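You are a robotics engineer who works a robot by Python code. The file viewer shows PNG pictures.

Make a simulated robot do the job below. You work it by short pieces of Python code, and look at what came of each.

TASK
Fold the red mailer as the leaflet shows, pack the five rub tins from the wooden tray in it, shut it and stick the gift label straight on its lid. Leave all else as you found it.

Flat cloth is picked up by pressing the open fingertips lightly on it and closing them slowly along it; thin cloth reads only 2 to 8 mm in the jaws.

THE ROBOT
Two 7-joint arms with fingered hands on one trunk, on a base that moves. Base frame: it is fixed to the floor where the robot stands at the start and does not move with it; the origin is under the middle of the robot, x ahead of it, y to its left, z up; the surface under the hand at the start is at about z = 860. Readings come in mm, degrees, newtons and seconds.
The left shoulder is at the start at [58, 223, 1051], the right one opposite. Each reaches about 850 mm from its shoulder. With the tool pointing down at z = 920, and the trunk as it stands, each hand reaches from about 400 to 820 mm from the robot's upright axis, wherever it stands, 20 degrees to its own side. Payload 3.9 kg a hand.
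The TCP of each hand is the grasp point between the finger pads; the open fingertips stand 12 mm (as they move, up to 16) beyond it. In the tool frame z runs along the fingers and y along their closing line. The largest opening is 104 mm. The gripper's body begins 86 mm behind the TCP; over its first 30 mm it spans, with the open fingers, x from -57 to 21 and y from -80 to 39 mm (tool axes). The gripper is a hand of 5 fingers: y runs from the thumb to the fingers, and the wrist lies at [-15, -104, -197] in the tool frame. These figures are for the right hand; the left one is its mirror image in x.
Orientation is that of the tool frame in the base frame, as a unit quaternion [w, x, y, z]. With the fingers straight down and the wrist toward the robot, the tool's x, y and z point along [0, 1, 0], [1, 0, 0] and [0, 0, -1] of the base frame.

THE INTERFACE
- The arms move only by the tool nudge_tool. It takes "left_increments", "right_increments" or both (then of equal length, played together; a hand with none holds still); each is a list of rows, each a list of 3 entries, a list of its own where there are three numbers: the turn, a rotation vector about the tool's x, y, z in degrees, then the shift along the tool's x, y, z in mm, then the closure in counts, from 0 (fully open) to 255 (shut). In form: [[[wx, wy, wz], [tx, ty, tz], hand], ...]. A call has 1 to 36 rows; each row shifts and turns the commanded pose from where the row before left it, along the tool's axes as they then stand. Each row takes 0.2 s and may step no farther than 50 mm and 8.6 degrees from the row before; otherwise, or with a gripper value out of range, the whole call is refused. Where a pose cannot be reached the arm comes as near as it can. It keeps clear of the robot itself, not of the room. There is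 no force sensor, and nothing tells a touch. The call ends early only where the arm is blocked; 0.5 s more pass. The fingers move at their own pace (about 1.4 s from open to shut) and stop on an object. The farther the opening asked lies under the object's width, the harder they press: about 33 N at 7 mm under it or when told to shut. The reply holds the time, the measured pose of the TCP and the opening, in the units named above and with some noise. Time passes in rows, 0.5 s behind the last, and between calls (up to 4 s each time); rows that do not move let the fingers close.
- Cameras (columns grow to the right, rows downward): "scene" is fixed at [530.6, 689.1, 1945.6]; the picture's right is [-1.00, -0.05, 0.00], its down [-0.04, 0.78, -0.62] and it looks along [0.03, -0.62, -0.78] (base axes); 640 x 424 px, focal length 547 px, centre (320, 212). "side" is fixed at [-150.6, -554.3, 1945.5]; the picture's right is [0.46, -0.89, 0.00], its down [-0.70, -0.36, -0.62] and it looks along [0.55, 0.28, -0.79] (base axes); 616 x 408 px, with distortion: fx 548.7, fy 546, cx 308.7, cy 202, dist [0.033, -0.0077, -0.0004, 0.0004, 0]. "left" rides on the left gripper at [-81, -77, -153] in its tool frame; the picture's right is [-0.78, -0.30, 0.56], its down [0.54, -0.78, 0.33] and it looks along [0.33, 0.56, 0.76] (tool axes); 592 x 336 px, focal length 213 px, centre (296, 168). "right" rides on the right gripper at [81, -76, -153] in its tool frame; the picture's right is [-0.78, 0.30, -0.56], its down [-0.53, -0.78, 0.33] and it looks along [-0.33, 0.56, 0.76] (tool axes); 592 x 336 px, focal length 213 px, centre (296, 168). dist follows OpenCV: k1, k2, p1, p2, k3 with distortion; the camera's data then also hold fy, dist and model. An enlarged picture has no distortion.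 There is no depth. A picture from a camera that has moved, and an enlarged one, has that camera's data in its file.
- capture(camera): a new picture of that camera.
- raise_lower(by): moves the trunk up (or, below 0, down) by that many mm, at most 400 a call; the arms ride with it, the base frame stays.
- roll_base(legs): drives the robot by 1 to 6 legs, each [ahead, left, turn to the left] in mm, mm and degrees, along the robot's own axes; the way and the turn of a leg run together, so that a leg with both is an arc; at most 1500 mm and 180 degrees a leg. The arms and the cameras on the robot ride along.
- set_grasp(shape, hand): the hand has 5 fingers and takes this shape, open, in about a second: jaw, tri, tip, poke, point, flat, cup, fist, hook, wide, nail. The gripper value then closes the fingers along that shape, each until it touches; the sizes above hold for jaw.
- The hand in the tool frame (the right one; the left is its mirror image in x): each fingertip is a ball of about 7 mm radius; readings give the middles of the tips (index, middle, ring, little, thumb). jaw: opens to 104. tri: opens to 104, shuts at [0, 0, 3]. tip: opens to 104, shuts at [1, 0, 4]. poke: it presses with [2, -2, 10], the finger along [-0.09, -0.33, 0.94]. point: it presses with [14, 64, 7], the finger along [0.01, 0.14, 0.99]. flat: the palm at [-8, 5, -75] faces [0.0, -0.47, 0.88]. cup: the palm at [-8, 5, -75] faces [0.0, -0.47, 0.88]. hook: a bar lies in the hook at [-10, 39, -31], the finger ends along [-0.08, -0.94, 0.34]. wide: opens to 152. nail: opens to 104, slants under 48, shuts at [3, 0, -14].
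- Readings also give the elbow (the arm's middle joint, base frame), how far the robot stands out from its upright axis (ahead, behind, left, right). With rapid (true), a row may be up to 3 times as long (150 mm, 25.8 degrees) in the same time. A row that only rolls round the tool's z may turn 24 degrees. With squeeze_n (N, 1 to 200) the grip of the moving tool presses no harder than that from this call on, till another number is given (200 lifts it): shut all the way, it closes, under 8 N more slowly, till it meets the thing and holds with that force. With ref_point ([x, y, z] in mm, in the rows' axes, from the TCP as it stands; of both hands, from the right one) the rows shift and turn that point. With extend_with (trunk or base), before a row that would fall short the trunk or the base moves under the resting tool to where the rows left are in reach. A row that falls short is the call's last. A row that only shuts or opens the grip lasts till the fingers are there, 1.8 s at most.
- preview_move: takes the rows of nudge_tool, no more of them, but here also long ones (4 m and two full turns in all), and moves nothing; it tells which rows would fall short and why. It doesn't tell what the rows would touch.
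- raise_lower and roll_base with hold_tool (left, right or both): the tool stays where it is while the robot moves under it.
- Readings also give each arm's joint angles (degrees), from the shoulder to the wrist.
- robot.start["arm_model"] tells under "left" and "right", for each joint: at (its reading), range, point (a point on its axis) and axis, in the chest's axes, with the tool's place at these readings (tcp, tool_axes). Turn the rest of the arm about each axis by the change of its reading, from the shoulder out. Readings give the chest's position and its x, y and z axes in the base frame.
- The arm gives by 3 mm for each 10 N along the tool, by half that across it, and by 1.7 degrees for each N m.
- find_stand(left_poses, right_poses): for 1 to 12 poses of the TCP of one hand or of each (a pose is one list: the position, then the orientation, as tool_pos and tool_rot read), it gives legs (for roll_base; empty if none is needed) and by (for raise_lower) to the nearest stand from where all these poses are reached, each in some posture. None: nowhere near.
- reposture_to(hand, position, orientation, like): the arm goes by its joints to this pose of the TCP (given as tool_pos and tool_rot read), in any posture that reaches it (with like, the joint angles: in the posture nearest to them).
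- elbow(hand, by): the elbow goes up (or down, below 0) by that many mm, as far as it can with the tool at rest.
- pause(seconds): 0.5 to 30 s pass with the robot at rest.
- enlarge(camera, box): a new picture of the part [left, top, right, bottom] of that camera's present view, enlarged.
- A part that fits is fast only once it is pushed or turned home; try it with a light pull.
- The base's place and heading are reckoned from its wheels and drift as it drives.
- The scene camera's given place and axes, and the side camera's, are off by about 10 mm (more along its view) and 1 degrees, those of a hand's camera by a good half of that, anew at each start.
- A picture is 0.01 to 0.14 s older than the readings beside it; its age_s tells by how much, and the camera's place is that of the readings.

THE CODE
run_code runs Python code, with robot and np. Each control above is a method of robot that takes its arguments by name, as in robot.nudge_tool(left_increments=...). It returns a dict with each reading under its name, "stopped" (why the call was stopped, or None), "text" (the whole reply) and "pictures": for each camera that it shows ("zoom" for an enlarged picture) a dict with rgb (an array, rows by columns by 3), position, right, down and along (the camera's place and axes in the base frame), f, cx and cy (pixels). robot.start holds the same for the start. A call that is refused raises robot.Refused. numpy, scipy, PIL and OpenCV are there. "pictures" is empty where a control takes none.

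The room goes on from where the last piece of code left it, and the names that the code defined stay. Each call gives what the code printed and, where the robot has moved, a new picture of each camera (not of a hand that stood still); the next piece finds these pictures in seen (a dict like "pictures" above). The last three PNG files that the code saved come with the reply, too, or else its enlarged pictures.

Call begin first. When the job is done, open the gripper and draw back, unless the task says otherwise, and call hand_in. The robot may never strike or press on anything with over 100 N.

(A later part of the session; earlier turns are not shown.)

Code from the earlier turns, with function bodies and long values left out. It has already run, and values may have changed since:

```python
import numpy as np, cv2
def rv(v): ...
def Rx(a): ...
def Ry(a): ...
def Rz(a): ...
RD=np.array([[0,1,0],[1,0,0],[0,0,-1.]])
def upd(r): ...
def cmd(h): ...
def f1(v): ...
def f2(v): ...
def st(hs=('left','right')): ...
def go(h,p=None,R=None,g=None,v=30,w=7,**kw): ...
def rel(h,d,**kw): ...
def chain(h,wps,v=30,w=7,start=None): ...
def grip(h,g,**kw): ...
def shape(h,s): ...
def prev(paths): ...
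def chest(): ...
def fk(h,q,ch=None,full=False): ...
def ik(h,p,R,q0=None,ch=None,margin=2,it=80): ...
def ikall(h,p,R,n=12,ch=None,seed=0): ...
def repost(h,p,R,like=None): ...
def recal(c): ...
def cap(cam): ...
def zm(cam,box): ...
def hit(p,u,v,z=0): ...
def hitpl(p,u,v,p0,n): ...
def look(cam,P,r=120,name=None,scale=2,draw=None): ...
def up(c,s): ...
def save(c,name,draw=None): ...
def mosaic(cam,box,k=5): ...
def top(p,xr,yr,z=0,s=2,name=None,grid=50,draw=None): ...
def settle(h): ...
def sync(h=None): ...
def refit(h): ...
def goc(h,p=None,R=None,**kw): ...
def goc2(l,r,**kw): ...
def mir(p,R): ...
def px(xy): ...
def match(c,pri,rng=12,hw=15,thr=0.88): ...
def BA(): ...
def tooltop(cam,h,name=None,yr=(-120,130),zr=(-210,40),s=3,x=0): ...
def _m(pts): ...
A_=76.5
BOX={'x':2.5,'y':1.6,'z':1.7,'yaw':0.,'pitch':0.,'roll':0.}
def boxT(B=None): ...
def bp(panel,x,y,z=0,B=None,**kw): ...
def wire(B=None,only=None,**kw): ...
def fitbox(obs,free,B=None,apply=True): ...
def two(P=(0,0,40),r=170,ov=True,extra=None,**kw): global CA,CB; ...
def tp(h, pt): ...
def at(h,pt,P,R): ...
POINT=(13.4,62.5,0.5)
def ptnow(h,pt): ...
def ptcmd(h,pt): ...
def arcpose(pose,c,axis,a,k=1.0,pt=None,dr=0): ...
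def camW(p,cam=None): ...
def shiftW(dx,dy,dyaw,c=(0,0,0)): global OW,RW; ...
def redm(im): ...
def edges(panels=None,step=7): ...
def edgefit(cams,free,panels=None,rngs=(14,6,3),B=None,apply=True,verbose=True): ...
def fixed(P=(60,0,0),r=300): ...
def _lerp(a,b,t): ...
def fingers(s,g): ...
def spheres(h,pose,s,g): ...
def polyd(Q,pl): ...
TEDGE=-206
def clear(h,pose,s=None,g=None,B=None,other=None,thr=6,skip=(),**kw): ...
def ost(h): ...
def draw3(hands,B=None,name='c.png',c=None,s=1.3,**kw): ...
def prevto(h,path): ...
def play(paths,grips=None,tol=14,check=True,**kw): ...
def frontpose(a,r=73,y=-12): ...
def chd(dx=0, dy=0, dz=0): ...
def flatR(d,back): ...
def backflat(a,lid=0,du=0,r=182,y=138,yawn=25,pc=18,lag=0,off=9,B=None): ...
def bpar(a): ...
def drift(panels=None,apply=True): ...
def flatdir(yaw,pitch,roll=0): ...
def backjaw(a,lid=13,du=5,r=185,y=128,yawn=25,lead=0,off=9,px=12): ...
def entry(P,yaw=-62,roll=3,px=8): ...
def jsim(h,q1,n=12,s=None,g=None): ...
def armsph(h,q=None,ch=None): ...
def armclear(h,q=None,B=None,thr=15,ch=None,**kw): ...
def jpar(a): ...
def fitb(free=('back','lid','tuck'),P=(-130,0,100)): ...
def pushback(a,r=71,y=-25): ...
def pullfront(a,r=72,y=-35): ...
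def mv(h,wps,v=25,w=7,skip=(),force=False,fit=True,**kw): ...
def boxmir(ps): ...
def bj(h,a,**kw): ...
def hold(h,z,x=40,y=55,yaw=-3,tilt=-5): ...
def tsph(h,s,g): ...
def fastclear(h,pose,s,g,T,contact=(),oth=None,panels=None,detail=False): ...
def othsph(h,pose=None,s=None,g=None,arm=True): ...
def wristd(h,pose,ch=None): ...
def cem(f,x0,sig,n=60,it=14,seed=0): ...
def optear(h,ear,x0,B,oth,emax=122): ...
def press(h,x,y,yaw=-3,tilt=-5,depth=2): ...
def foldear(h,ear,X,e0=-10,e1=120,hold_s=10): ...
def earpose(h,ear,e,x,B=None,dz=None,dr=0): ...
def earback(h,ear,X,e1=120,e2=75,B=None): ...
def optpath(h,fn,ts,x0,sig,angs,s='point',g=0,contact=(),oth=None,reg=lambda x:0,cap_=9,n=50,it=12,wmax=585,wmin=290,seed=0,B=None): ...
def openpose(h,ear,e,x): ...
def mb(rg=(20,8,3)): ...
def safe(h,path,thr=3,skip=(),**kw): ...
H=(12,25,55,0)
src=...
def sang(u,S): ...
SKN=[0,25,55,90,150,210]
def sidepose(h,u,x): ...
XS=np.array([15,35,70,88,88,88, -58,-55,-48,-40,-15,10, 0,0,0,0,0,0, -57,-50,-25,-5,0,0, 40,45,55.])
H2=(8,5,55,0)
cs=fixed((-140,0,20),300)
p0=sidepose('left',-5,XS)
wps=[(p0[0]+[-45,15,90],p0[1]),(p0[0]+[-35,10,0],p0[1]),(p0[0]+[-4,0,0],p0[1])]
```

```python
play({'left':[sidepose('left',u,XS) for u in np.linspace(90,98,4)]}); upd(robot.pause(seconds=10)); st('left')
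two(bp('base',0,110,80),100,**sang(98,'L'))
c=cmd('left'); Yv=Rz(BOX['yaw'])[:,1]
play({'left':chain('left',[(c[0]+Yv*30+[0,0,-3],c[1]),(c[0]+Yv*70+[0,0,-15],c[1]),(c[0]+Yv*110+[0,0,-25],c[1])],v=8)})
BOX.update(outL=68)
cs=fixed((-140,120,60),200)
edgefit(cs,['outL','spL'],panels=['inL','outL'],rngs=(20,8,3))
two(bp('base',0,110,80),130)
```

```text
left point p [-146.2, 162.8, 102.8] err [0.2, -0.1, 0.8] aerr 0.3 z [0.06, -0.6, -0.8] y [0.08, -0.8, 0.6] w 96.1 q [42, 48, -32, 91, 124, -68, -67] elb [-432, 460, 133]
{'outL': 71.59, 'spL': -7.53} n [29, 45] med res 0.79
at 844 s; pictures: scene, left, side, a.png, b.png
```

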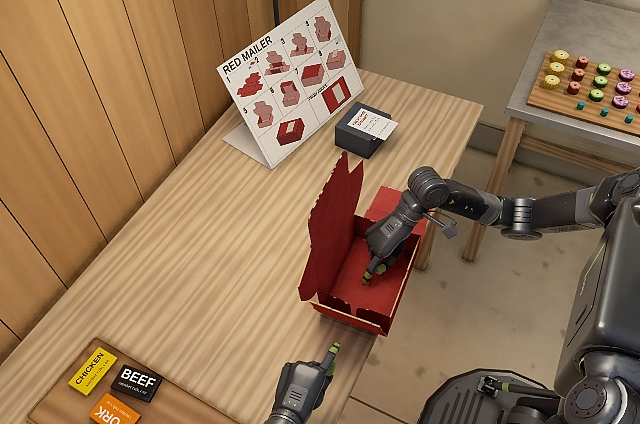

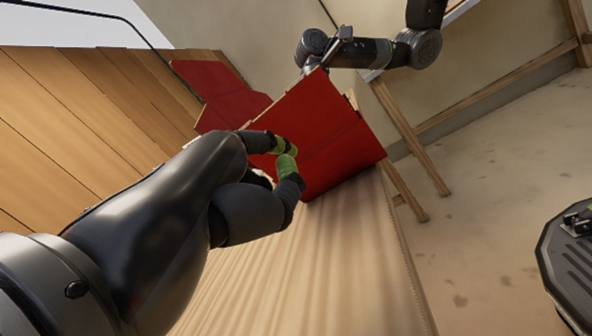

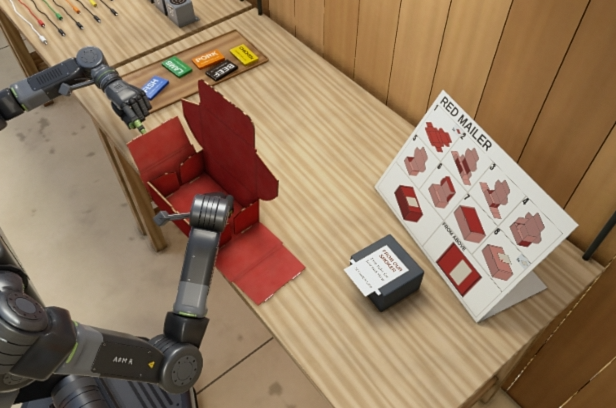

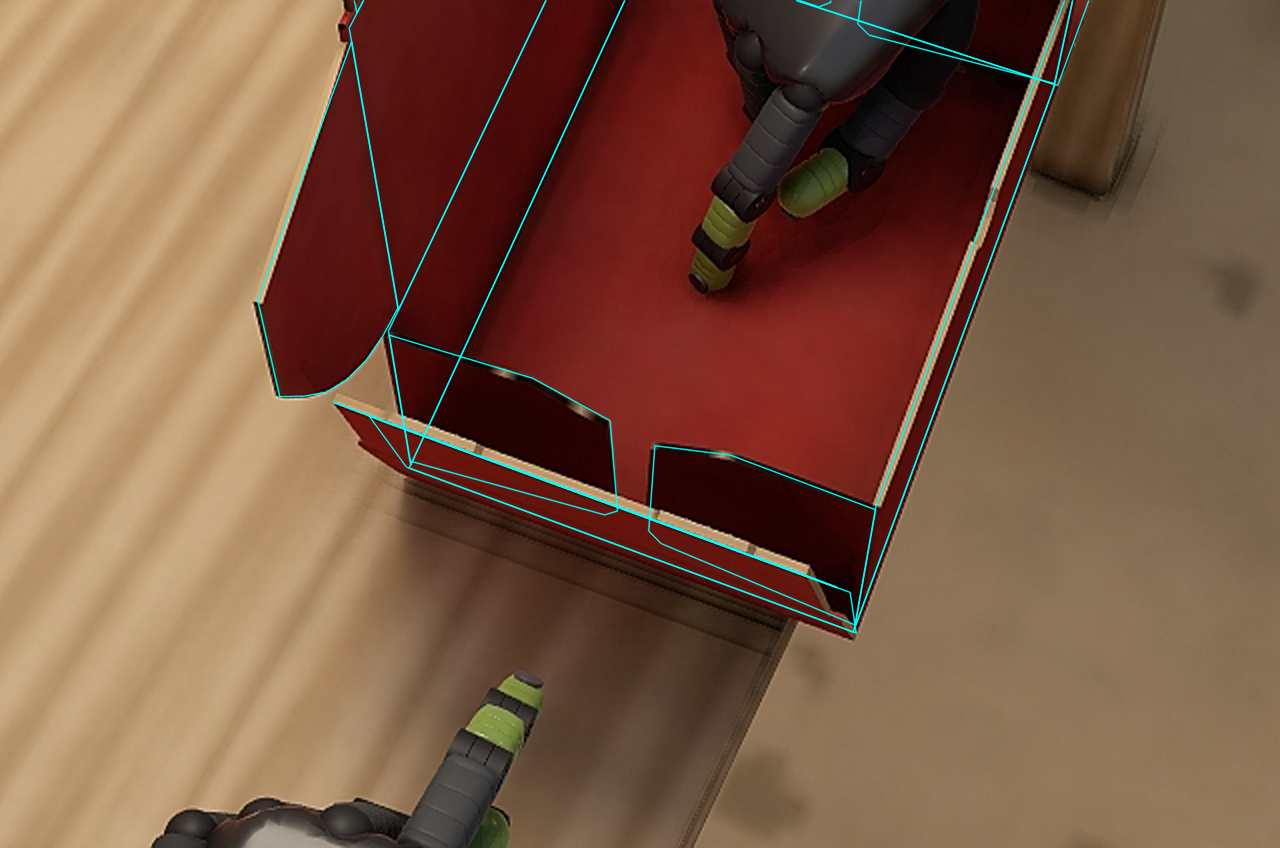

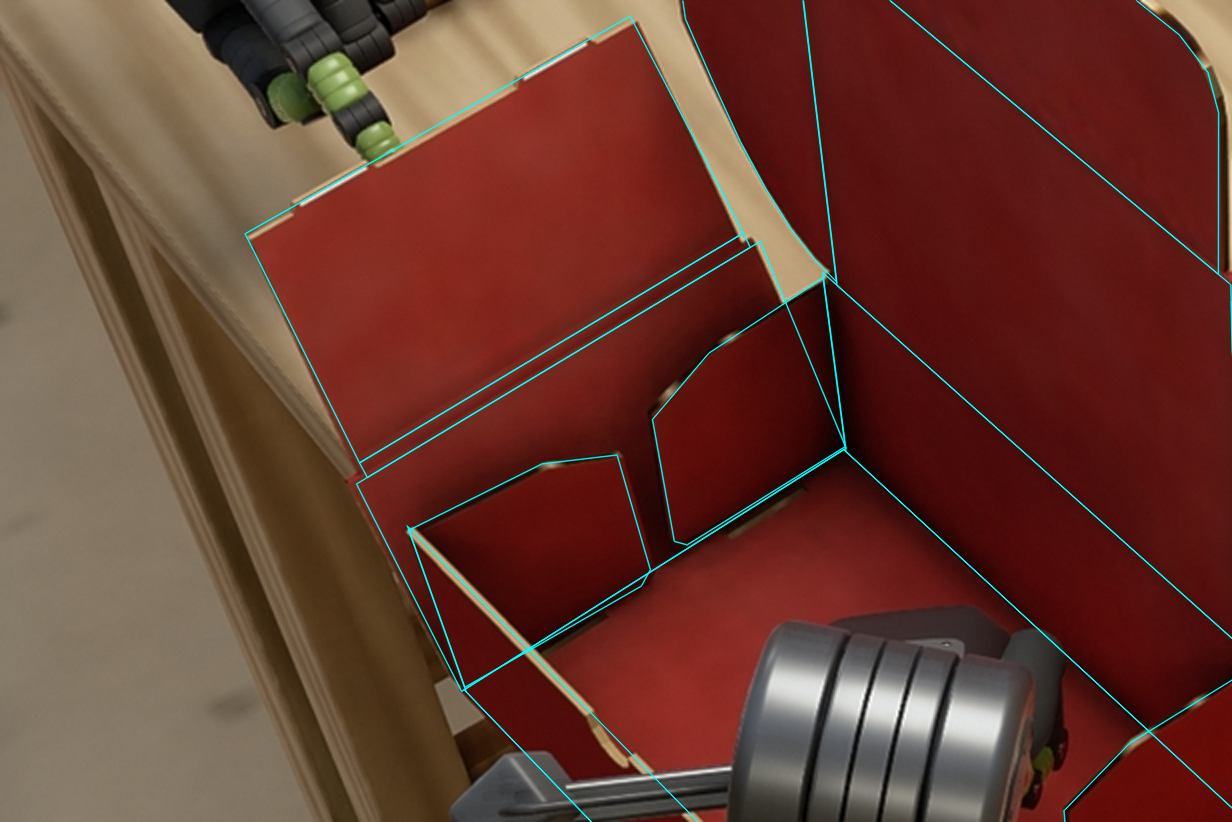

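```python
BOX.update(outL=66.5,spL=1.5,inL=1.5)
go('right',*hold('right',5.3,*H2),v=3)
piv=bp('base',8,5,0)
def rotB(a):
    B=dict(BOX); c=piv+Rz(a)@(np.array([BOX['x'],BOX['y'],0])-piv); B.update(x=c[0],y=c[1],yaw=BOX['yaw']+a); return B
Rp=Rz(-60)@Ry(-15)@RD
pp=lambda a,off=0: at('left',POINT,bp('base',-A_-1.2-7.4-off,88,14,B=rotB(a)),Rp)
c=cmd('left'); p0=pp(0,8)
wps=[(c[0]+[-60,10,0],c[1]),(p0[0]+[-15,60,40],p0[1]),(p0[0]+[-8,0,0],p0[1]),p0]
print(round(wristd('left',p0)),safe('left',chain('left',wps,v=8,w=4),thr=8),prevto('left',chain('left',wps)))
print([clear('left',pp(a),B=rotB(a)) for a in (0,-9)])
mv('left',wps)
play({'left':[pp(0,4)]+[pp(a) for a in np.linspace(0,-9,10)]})
B1=rotB(-9); go('left',*pp(-9,14),v=5); BOX.update(B1)
cs=fixed((-140,-60,20),300)
edgefit(cs,['x','y','yaw'],panels=['inR','outR','beL','back','tuck','duL','duR'],rngs=(14,6,3))
two((-140,-40,50),220)
```

```text
306 {'outL:r1': -5.3, 'inL:palm': -0.8, 'inL:r1': -3.9, 'spL:r1': -3.8, 'inL:l1': 6.1, 'outL:palm': 0.7, 'outL:r2': 5.0, 'spL:palm': 0.1, 'front:i3': 7.8, 'outL:m1': 2.5, 'outL:m2': 3.0, 'spL:l1': 7.5} every row is in reach
[{'front:i2': 2.4, 'front:i3': -0.2, 'inL:m1': 4.9, 'inL:palm': -5.9, 'inL:r1': -6.6, 'outL:m1': -5.1, 'outL:m2': -3.8, 'outL:palm': -1.3, 'outL:r1': -5.3, 'outL:r2': 5.0, 'spL:m1': 3.8, 'spL:palm': -4.5, 'spL:r1': -6.5}, {'front:i2': 3.9, 'front:i3': -0.2, 'inL:palm': 2.1, 'inL:r1': -1.2, 'outL:m1': 1.7, 'outL:m2': 2.2, 'outL:palm': 2.7, 'outL:r1': -3.2, 'spL:palm': 2.9, 'spL:r1': -1.2}]
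near {'inL:palm': -0.8, 'outL:r1': -5.3, 'inL:r1': -3.9, 'outL:m1': 2.5, 'outL:palm': 0.7, 'spL:palm': 0.1, 'spL:r1': -3.8}
Traceback (most recent call last):
  File "code99", line 12, in <module>
    mv('left',wps)
    ~~^^^^^^^^^^^^
  File "code60", line 13, in mv
    if min(bad.values())<0 and not force: raise RuntimeError('collision predicted')
                                          ^^^^^^^^^^^^^^^^^^^^^^^^^^^^^^^^^^^^^^^^^
RuntimeError: collision predicted
at 845 s; pictures: scene, side
```

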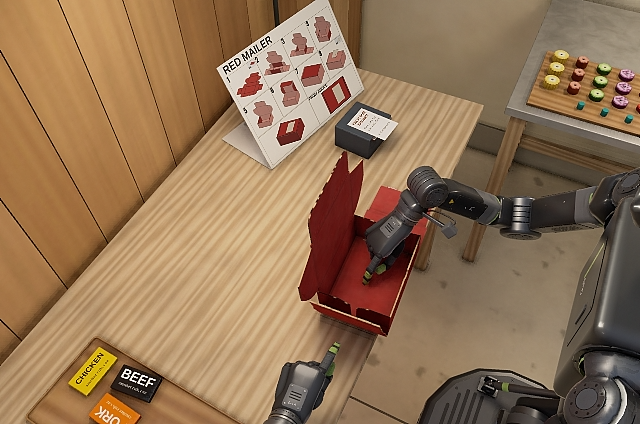

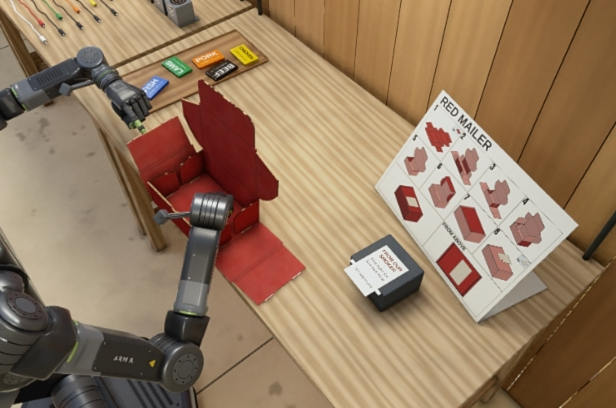

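```python
Rp=Rz(-18)@Ry(-55)@RD
c=cmd('left'); p0=pp(0,8)
wps=[(c[0]+[-60,10,0],c[1]),(p0[0]+[-15,110,30],p0[1]),(p0[0]+[-15,0,0],p0[1]),p0]
print(round(wristd('left',p0)),safe('left',chain('left',wps,v=8,w=4),thr=8),prevto('left',chain('left',wps)))
print([clear('left',pp(a),B=rotB(a)) for a in (0,-9)])
mv('left',wps)
play({'left':[pp(0,4)]+[pp(a) for a in np.linspace(0,-9,10)]})
B1=rotB(-9); go('left',*pp(-9,14),v=5); BOX.update(B1)
cs=fixed((-140,-60,20),300)
edgefit(cs,['x','y','yaw'],panels=['inR','outR','beL','back','tuck','duL','duR'],rngs=(14,6,3))
two((-140,-40,50),220)
```

```text
330 {'front:i3': 7.8} every row is in reach
[{'front:i3': -0.2}, {'front:i3': -0.2}]
{'x': -135.73, 'y': 3.09, 'yaw': -0.77} n [129, 145] med res 0.60
at 854 s; pictures: scene, right, left, side, a.png, b.png
```

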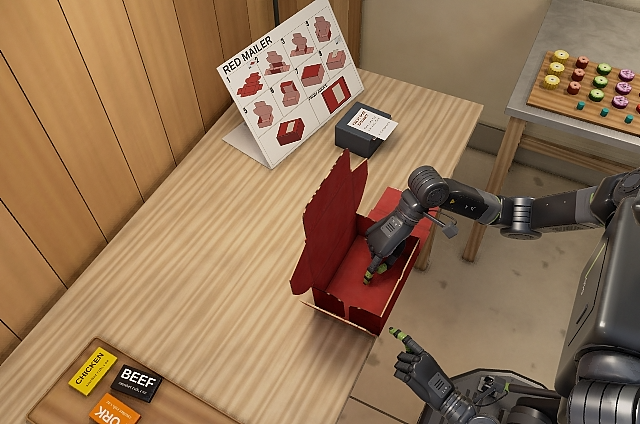

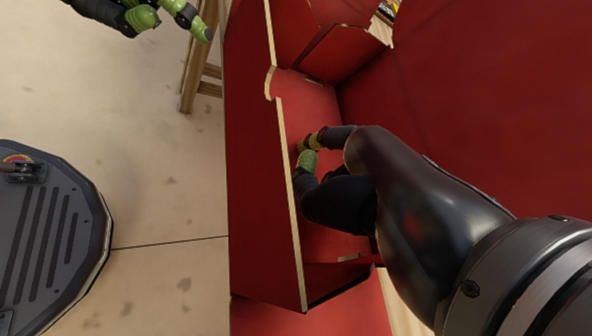

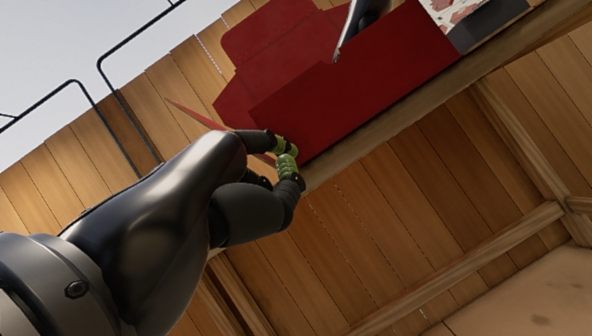

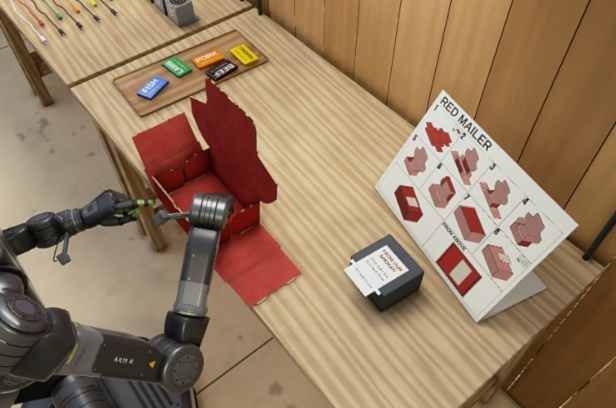

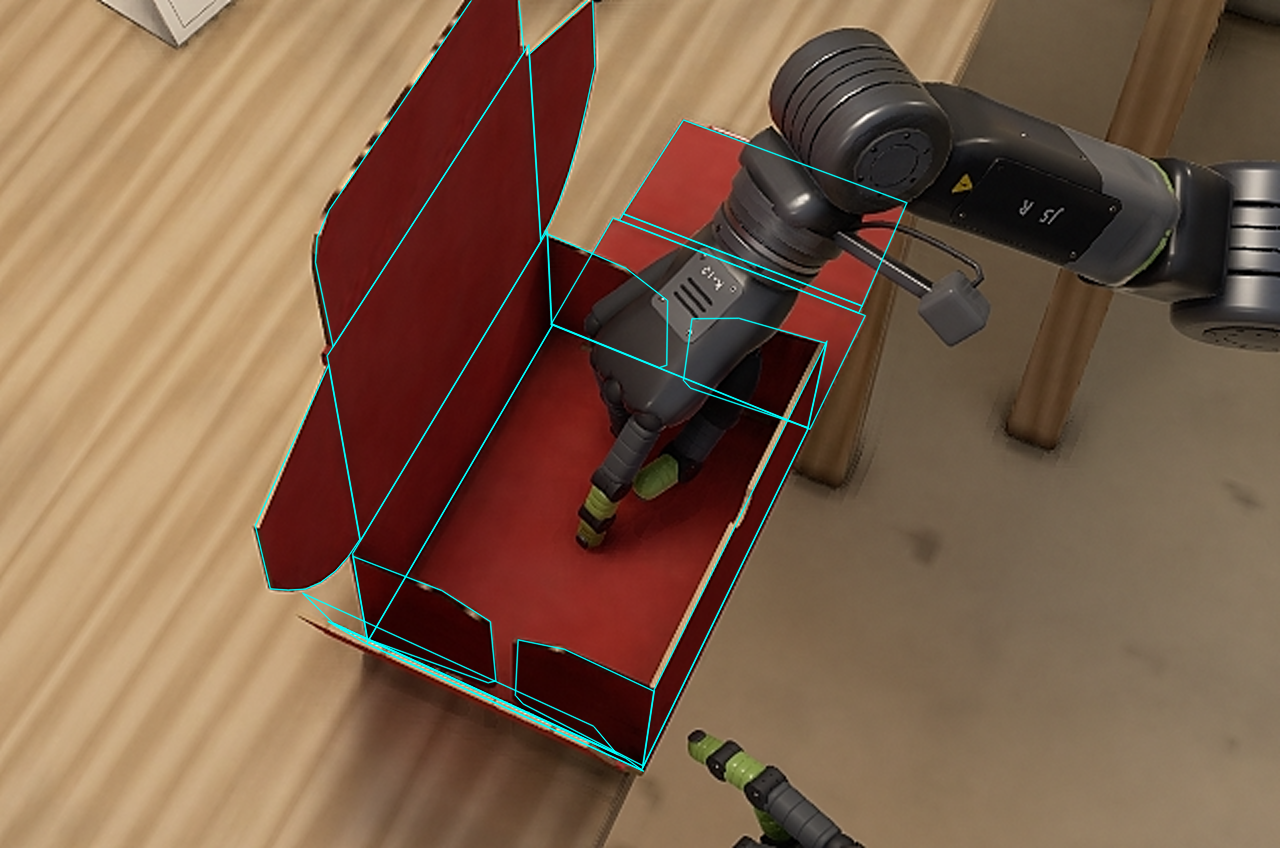

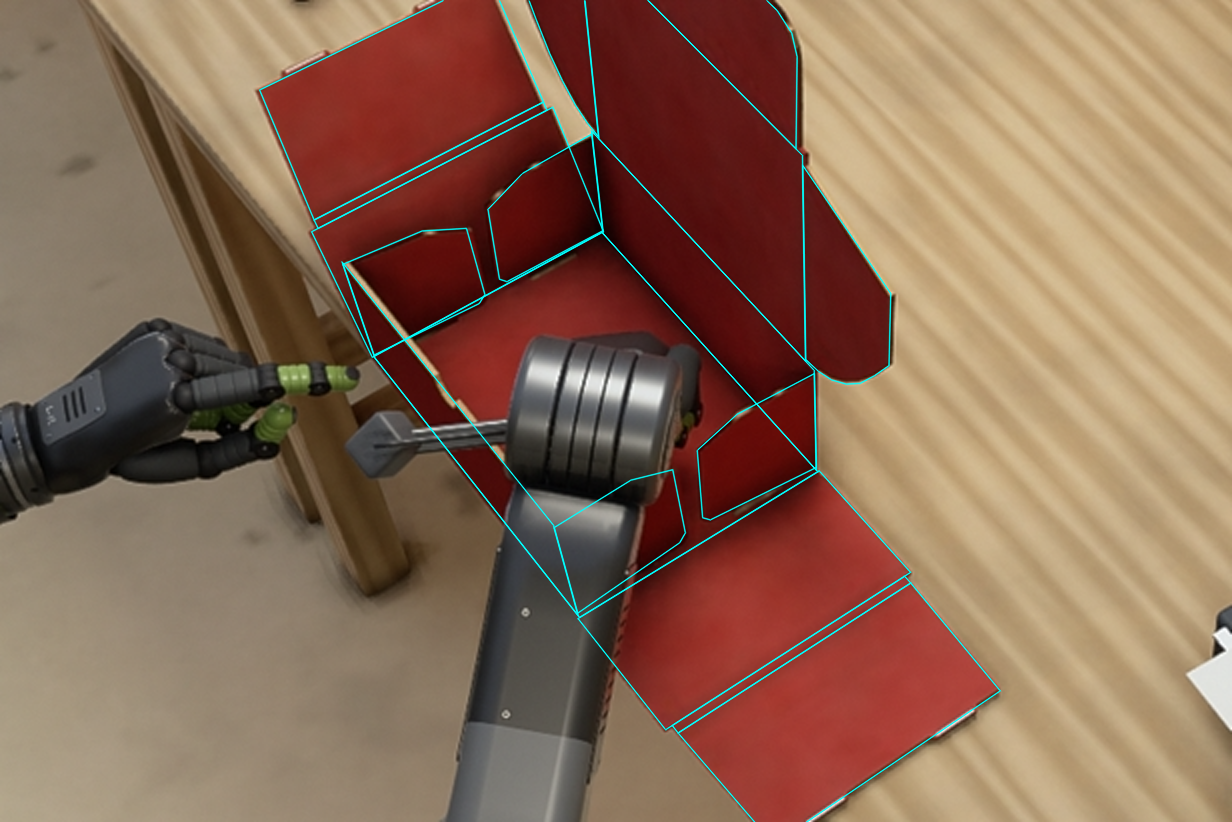

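```python
BOX.update(outL=64,spL=0.5,inL=0.5)
c=cmd('right'); go('right',c[0]+[0,0,10],v=4); refit('right')
c=cmd('left'); mv('left',[(c[0]+[-20,60,20],c[1])])
Rq=Rz(95)@Ry(-40)@RD
Bq=dict(BOX)
pq=lambda d: at('right',POINT,bp('base',A_+2.5+7.4-d,-96,26,B=Bq),Rq)
print(clear('right',pq(0),thr=10))
c=cmd('right'); p0=pq(-8)
wps=[(c[0]+[0,0,115],c[1]),(c[0]+[0,-200,115],c[1]),(p0[0]+[0,-110,90],p0[1]),(p0[0]+[0,-60,10],p0[1]),p0]
print(round(wristd('right',p0)),safe('right',chain('right',wps,v=8,w=4),thr=8),prevto('right',chain('right',wps)))
```

```text
{'back:i2': 0.6, 'back:i3': -1.0, 'beR:i2': 1.8, 'beR:i3': 2.6, 'table:m2': 4.2, 'table:m3': 5.0, 'table:r2': 8.4, 'table:r3': 9.2}
655 {'obst0:wr': -48.0, 'table:m2': 4.2, 'back:i3': 7.0, 'beR:i3': 7.9, 'table:m3': 5.0} right hand would fall short: row 19, 22 (row 19: the arm is stretched; short by 15.0 mm and 5.0 degrees; the last pose is in reach with the trunk moved by -150.0 mm; with extend_with the robot looks for a place from which the rows are in reach)
at 858 s; pictures: scene, right, left, side
```

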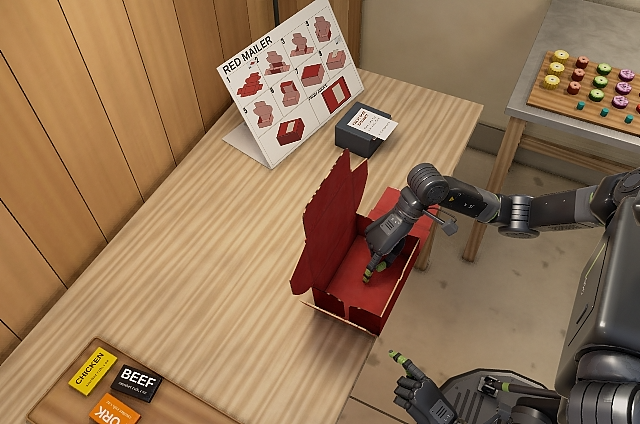

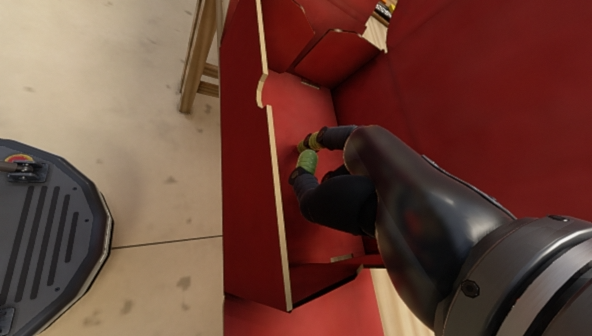

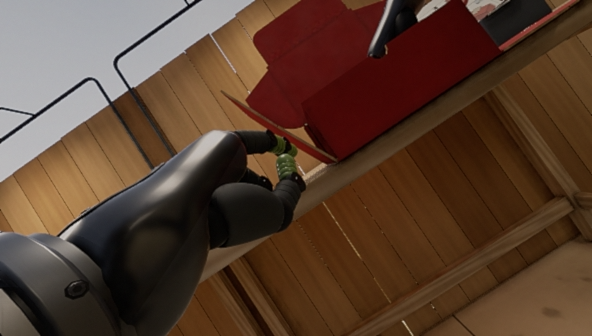

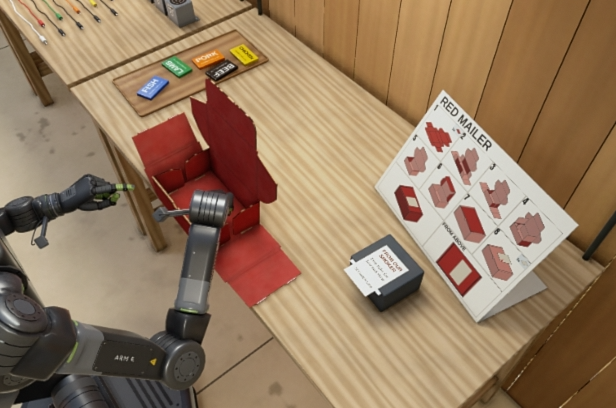

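```python
def pq(d,x): return at('right',POINT,bp('base',A_+2.5+7.4-d,x[3],x[4],B=Bq),Rz(x[0])@Ry(x[1])@Rx(x[2])@RD)
oth=othsph('left')
XQ=optpath('right',lambda t,x:pq(t,x),[-8,0],[85,-20,0,-104,14],[8,8,8,2,3],lambda t:{},contact=[('back',['i3']),('beR',['i3'])],oth=oth,reg=lambda x:2*max(0,-105-x[3])+0.3*abs(x[4]-14),cap_=6,wmax=595)
print(clear('right',pq(0,XQ),thr=10))
c=cmd('right'); p0=pq(-8,XQ)
wps=[(c[0]+[0,0,115],c[1]),(c[0]+[0,-200,115],c[1]),(p0[0]+[-20,-80,70],p0[1]),(p0[0]+[0,-40,10],p0[1]),p0]
print(round(wristd('right',p0)),safe('right',chain('right',wps,v=8,w=4),thr=8),prevto('right',chain('right',wps)))
```

```text
[82.7, -21.1, 3.3, -105.0, 13.8] ([(6.2, 'obst:wr'), (1.0, 'back:i2')], 0.0)
{'back:i2': 1.0, 'back:i3': -0.1, 'base:i3': 9.6, 'beR:i2': 1.3, 'beR:i3': 0.9, 'table:i3': 8.3}
595 {'obst0:wr': 8.2, 'back:i3': 7.9} every row is in reach
at 858 s; pictures: scene, side
```

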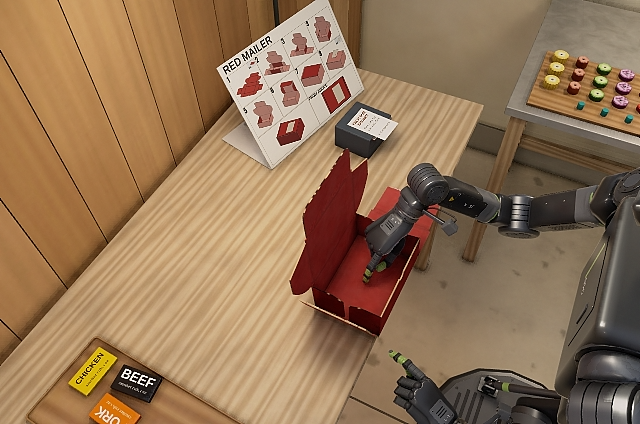

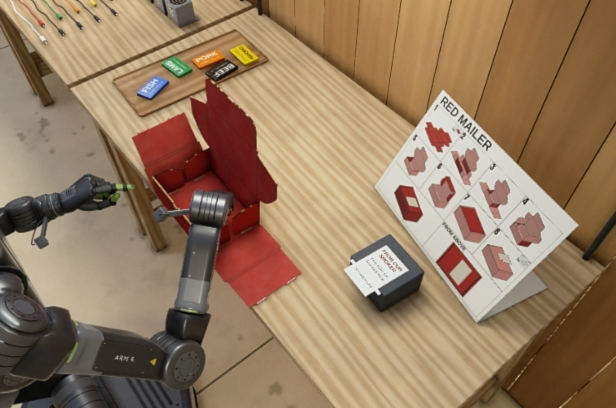

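```python
XQ[1]=-19; p0=pq(-8,XQ)
wps=[(c[0]+[0,0,115],c[1]),(c[0]+[0,-200,115],c[1]),(p0[0]+[-20,-85,75],p0[1]),(p0[0]+[0,-40,22],p0[1]),p0]
mv('right',wps); st('right')
play({'right':[pq(d,XQ) for d in np.linspace(-5,14,8)]})
go('right',*pq(2,XQ),v=5)
BOX.update(x=-144,yaw=-4.5)
cs=fixed((-140,-60,20),300)
edgefit(cs,['x','y','yaw'],panels=['inR','outR','back','tuck','duL','duR'],rngs=(14,6,3))
two((-140,-40,50),220)
```

```text
right point p [-35.8, -164.2, -4.5] err [0.8, -0.7, 0.4] aerr 0.2 z [-0.02, 0.33, -0.94] y [0.12, 0.94, 0.33] w 0.0 q [55, 20, -20, 49, -96, 90, 103] elb [-330, -326, 125]
{'x': -144.98, 'y': 6.5, 'yaw': -4.08} n [124, 111] med res 0.76
at 867 s; pictures: scene, right, side, a.png, b.png
```

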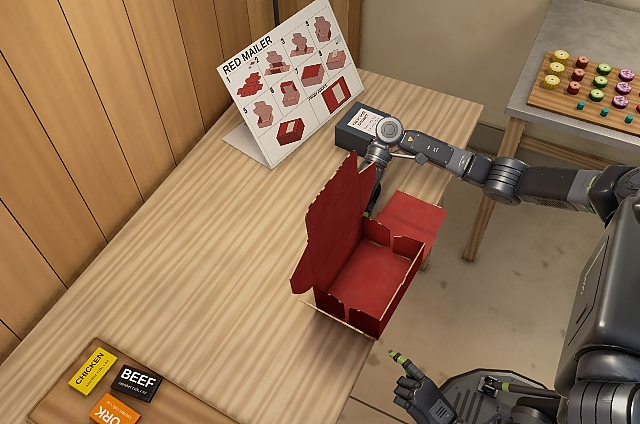

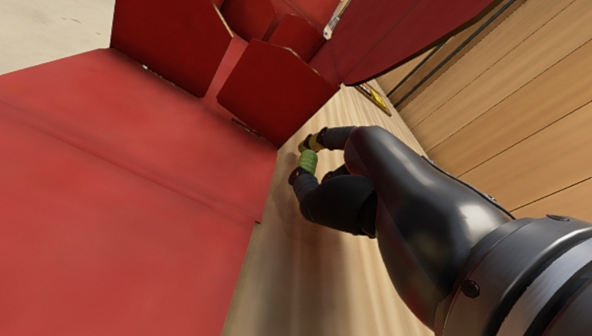

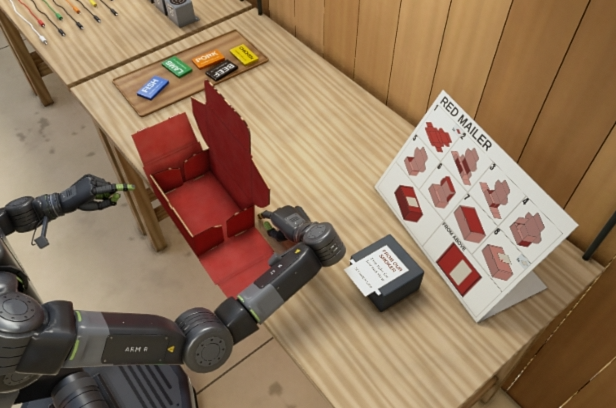

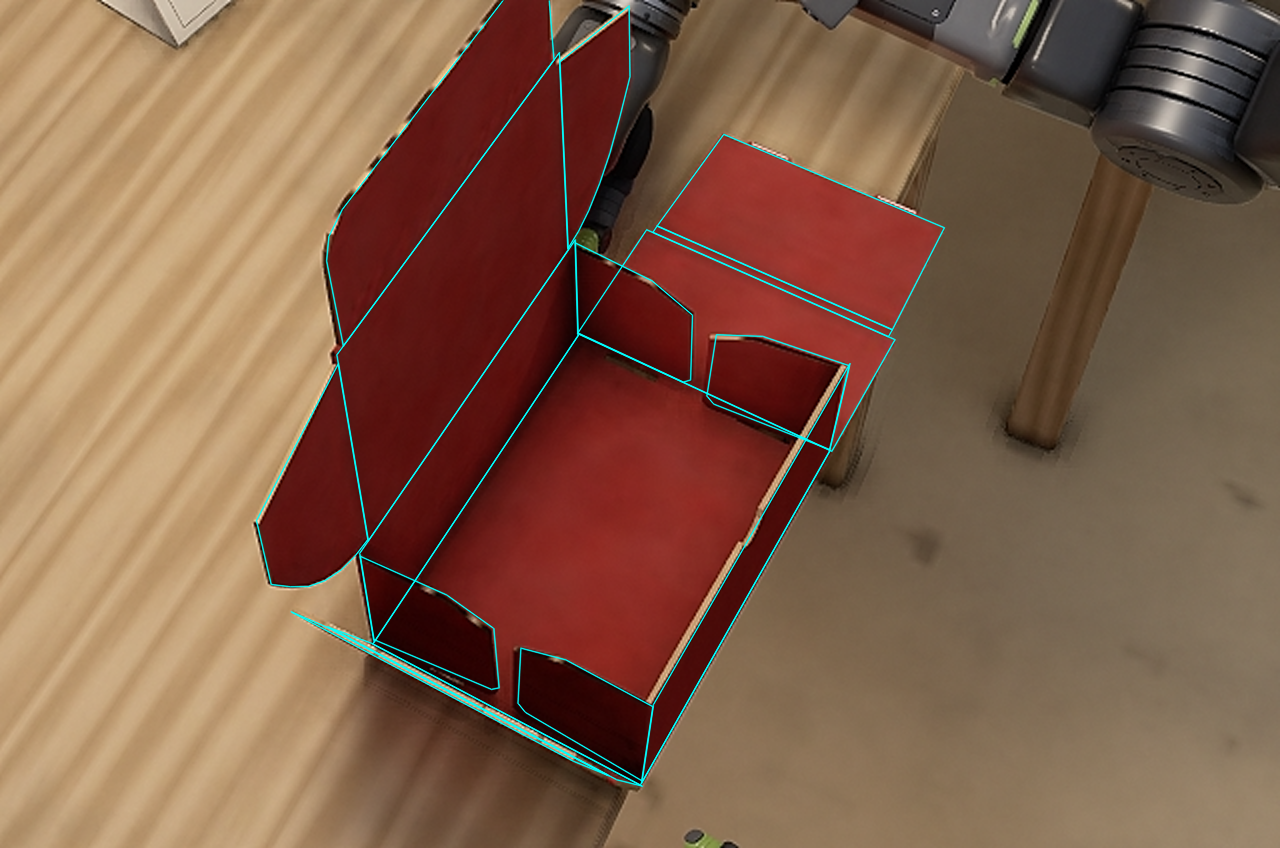

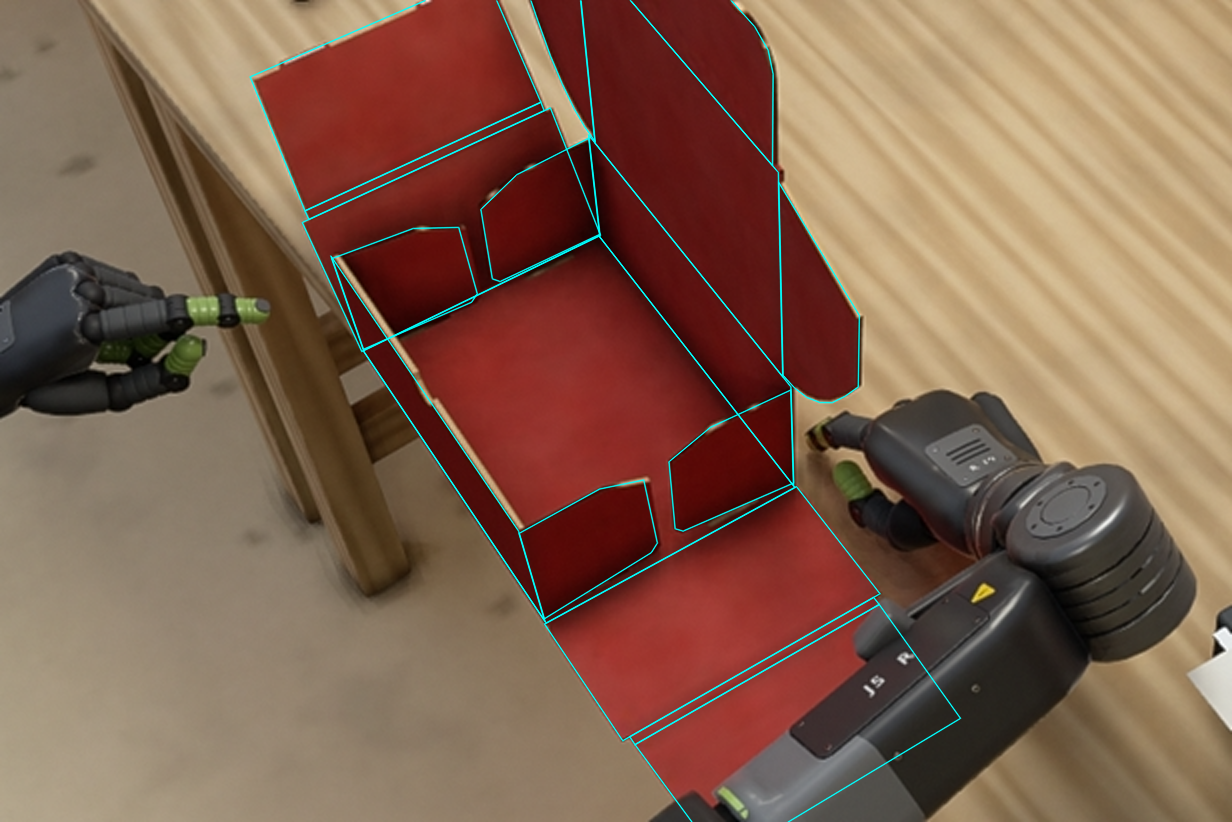

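```python
c=cmd('right'); mv('right',[(c[0]+[0,-40,22],c[1]),(c[0]+[-20,-85,75],c[1]),(np.array([-190,-290,90.]),Rz(60)@Ry(-30)@RD)],skip=['back:i']); st('right')
for Hh in [(38,-5,-3,-5),(38,-5,15,-3),(30,-5,25,0),(22,-5,35,0)]:
    ps=hold('left',6,*Hh); q,e=ik('left',*ps,q0=[77,15,-95,110,30,-96,102])
    o={}
    for u in [90,120,150,180,210,240]:
        for k,v in clear('left',ps,thr=20,skip=['base','table'],**sang(u,'R')).items(): o[k]=min(v,o.get(k,99))
        for k,v in clear('right',sidepose('right',u,XS),other=(ps,'point',0),thr=0).items():
            if 'other' in k: o[k]=min(v,o.get(k,99))
    print(Hh,o,armclear('left',q,thr=30),[int(v) for v in q])
    c=cmd('left'); wl=[(np.array([-270,170,150.]),Rz(-30)@Ry(-20)@RD),hold('left',135,*Hh),hold('left',14,*Hh)]
    print('   ',prevto('left',chain('left',wl,v=40,w=8))[:150])
```

```text
right point p [-190.1, -289.8, 90.2] err [-0.0, 0.1, 0.1] aerr 0.3 z [0.25, 0.43, -0.87] y [0.44, 0.75, 0.5] w 0.0 q [12, 38, 18, 107, -84, 83, 132] elb [-527, -433, 56]
(38, -5, -3, -5) {'front:palm': 7.1, 'front:t1': 5.2, 'front:wr': 16.9, 'inR:palm': 17.4, 'inR:t1': 16.2, 'inR:t2': 19.3} {} [78, 24, -96, 115, 30, -86, 94]
    left hand would fall short: row 2, 3, 4, 5, 6, 7, 8, 9, 10 (row 2: joint 4 at its end (1 is at the shoulder); short by 17.0 mm and 4.0 degrees; anothe
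(38, -5, 15, -3) {'front:palm': 14.6, 'front:t1': 13.8, 'front:wr': 17.0} {} [81, 33, -97, 115, 36, -67, 75]
    left hand would fall short: row 2, 3, 4, 5, 6, 7, 8 (row 2: joint 4 at its end (1 is at the shoulder); short by 17.0 mm and 4.0 degrees; another postu
(30, -5, 25, 0) {'feL:l2': 18.2, 'feL:l3': 19.0, 'front:t1': 17.1} {} [84, 36, -98, 114, 45, -59, 61]
    left hand would fall short: row 2, 3, 4, 5, 6, 7, 8 (row 2: joint 4 at its end (1 is at the shoulder); short by 17.0 mm and 4.0 degrees; another postu
(22, -5, 35, 0) {'beL:l2': 15.0, 'beL:l3': 15.8, 'beL:palm': 19.7, 'feL:l2': 13.3, 'feL:l3': 13.4, 'feL:palm': 19.2, 'front:t1': 17.0} {} [87, 39, -102, 112, 52, -49, 48]
    left hand would fall short: row 2, 3, 4, 5, 6, 7 (row 2: joint 4 at its end (1 is at the shoulder); short by 17.0 mm and 4.0 degrees; another posture
at 871 s; pictures: scene, right, side
```

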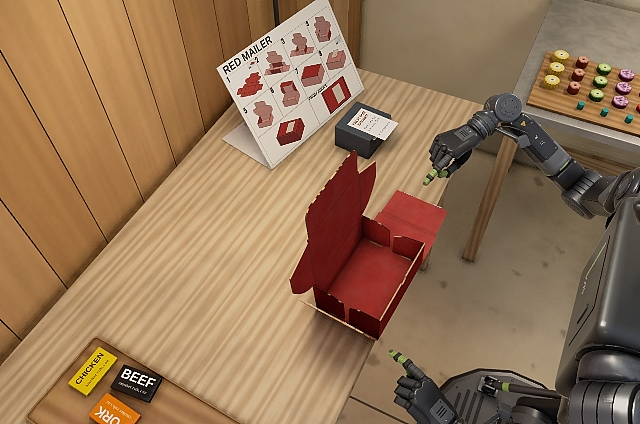

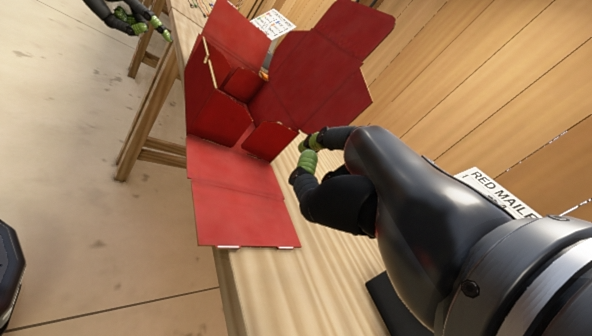

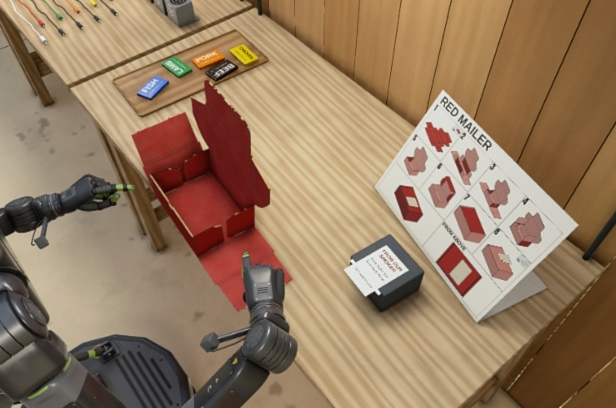

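```python
Hh=(34,-5,18,-2)
wl=[(np.array([-250,330,10.]),Rz(-35)@Ry(-50)@RD),(np.array([-190,330,110.]),Rz(-65)@Ry(-30)@RD),(np.array([-160,260,200.]),Rz(-60)@Ry(-10)@RD),(np.array([-160,90,200.]),Rz(-40)@Ry(-2)@RD),hold('left',125,*Hh),hold('left',14,*Hh)]
pth=chain('left',wl,v=40,w=8)
print(len(pth),min(wristd('left',p) for p in pth),safe('left',chain('left',wl,v=8,w=4),thr=8),prevto('left',pth))
```

```text
23 315.32866143870393 {'base:i3': 5.1, 'table:i3': 6.8} every row is in reach
at 871 s; pictures: scene, side
```

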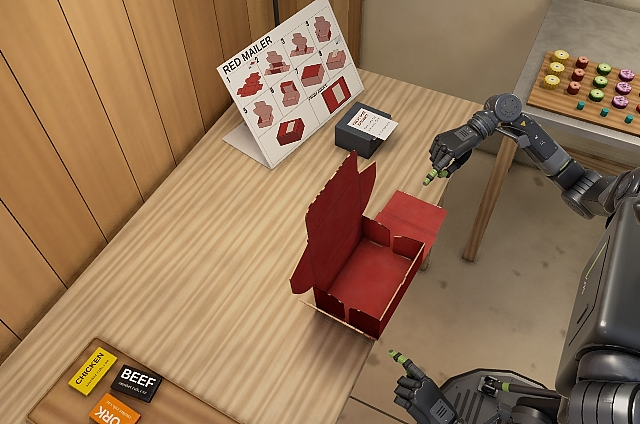

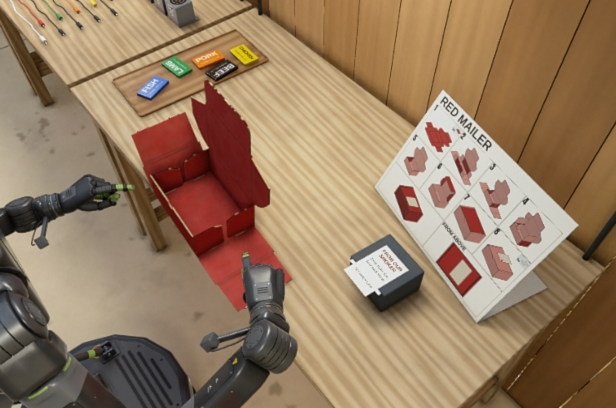

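```python
mv('left',wl[:3],fit=False); st('left'); print(armclear('left',thr=40))
mv('left',wl[3:5],fit=False); st('left'); print(armclear('left',thr=40))
mv('left',wl[5:]); press('left',*Hh,depth=1.5); st('left'); print(armclear('left',thr=40))
XSR=XS.copy(); XSR[18]=-56; XSR[21:24]=[5,15,20]
p0=sidepose('right',-5,XSR); print(clear('right',p0))
wps=[(p0[0]+[-25,-35,90],Rz(35)@Ry(-50)@RD),(p0[0]+[-35,-10,0],p0[1]),(p0[0]+[-3,0,0],p0[1])]
print(safe('right',chain('right',wps,v=8,w=4),thr=6),prevto('right',chain('right',wps,v=50,w=15)+[sidepose('right',u,XSR) for u in np.linspace(0,210,20)]))
```

```text
left point p [-157.2, 258.3, 199.7] err [2.8, -1.7, -0.3] aerr 0.3 z [0.08, -0.15, -0.98] y [0.49, -0.85, 0.18] w 0.0 q [59, 62, -31, 105, 102, -78, -24] elb [-441, 509, 223]
{}
left point p [-162.6, 43.0, 122.3] err [1.0, -2.0, -1.0] aerr 0.6 z [0.04, -0.01, -1.0] y [0.92, -0.38, 0.04] w 0.0 q [70, 30, -60, 120, 47, -92, 52] elb [-315, 371, 195]
{}
left point p [-163.6, 43.7, 3.8] err [-0.0, -1.3, 4.0] aerr 1.0 z [0.05, -0.02, -1.0] y [0.92, -0.38, 0.05] w 96.0 q [56, 33, -69, 117, 31, -78, 53] elb [-356, 384, 135]
{}
{'table:i3': 4.8}
{} every row is in reach
at 883 s; pictures: scene, left, side
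```

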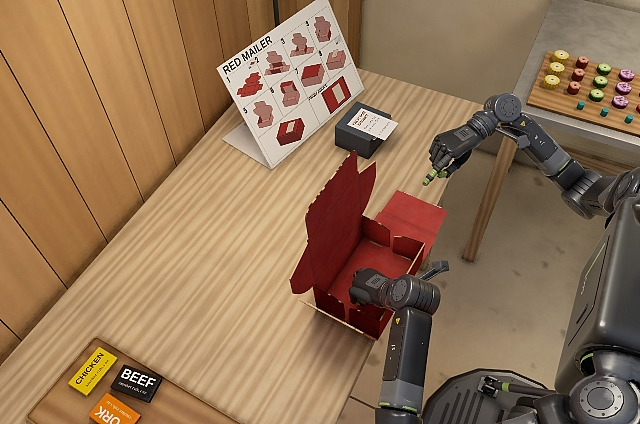

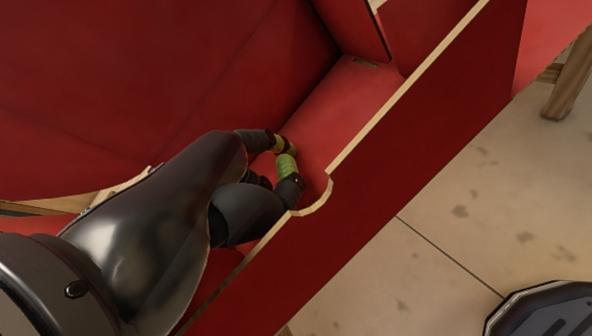

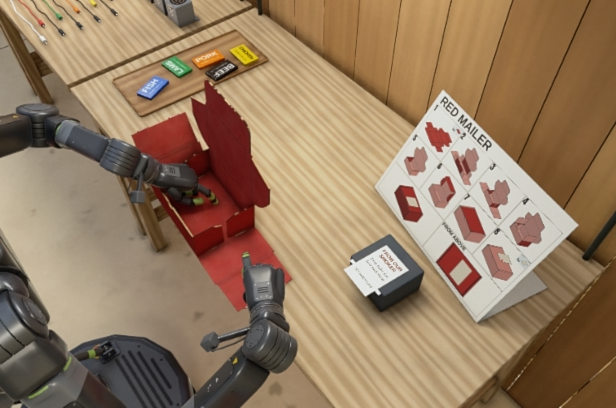

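```python
mv('right',wps); st('right')
look('side',bp('inR',-60,-240),70,'c.png',draw=wire()+[ptnow('right',POINT)])
play({'right':[sidepose('right',u,XSR) for u in np.linspace(-4,96,36)]}); upd(robot.pause(seconds=8)); st()
two(bp('base',0,-110,80),110,**sang(96,'R'))
```

```text
right point p [-251.5, -250.3, -71.8] err [-0.1, -0.1, 0.1] aerr 0.4 z [0.83, 0.17, -0.53] y [0.52, 0.1, 0.85] w 0.0 q [6, 64, -70, 112, 88, 65, -44] elb [-573, -508, 149]
left point p [-162.5, 42.7, 4.5] err [1.1, -2.3, 4.7] aerr 1.2 z [0.05, -0.02, -1.0] y [0.92, -0.38, 0.05] w 96.0 q [56, 33, -68, 117, 31, -78, 53] elb [-356, 384, 135]
right point p [-138.9, -155.7, 100.6] err [-0.0, 0.9, -0.6] aerr 0.3 z [0.06, 0.6, -0.79] y [0.08, 0.79, 0.61] w 95.8 q [72, 59, -79, 90, -25, 53, 93] elb [-415, -490, 236]
at 904 s; pictures: scene, right, side, c.png, a.png, b.png
```

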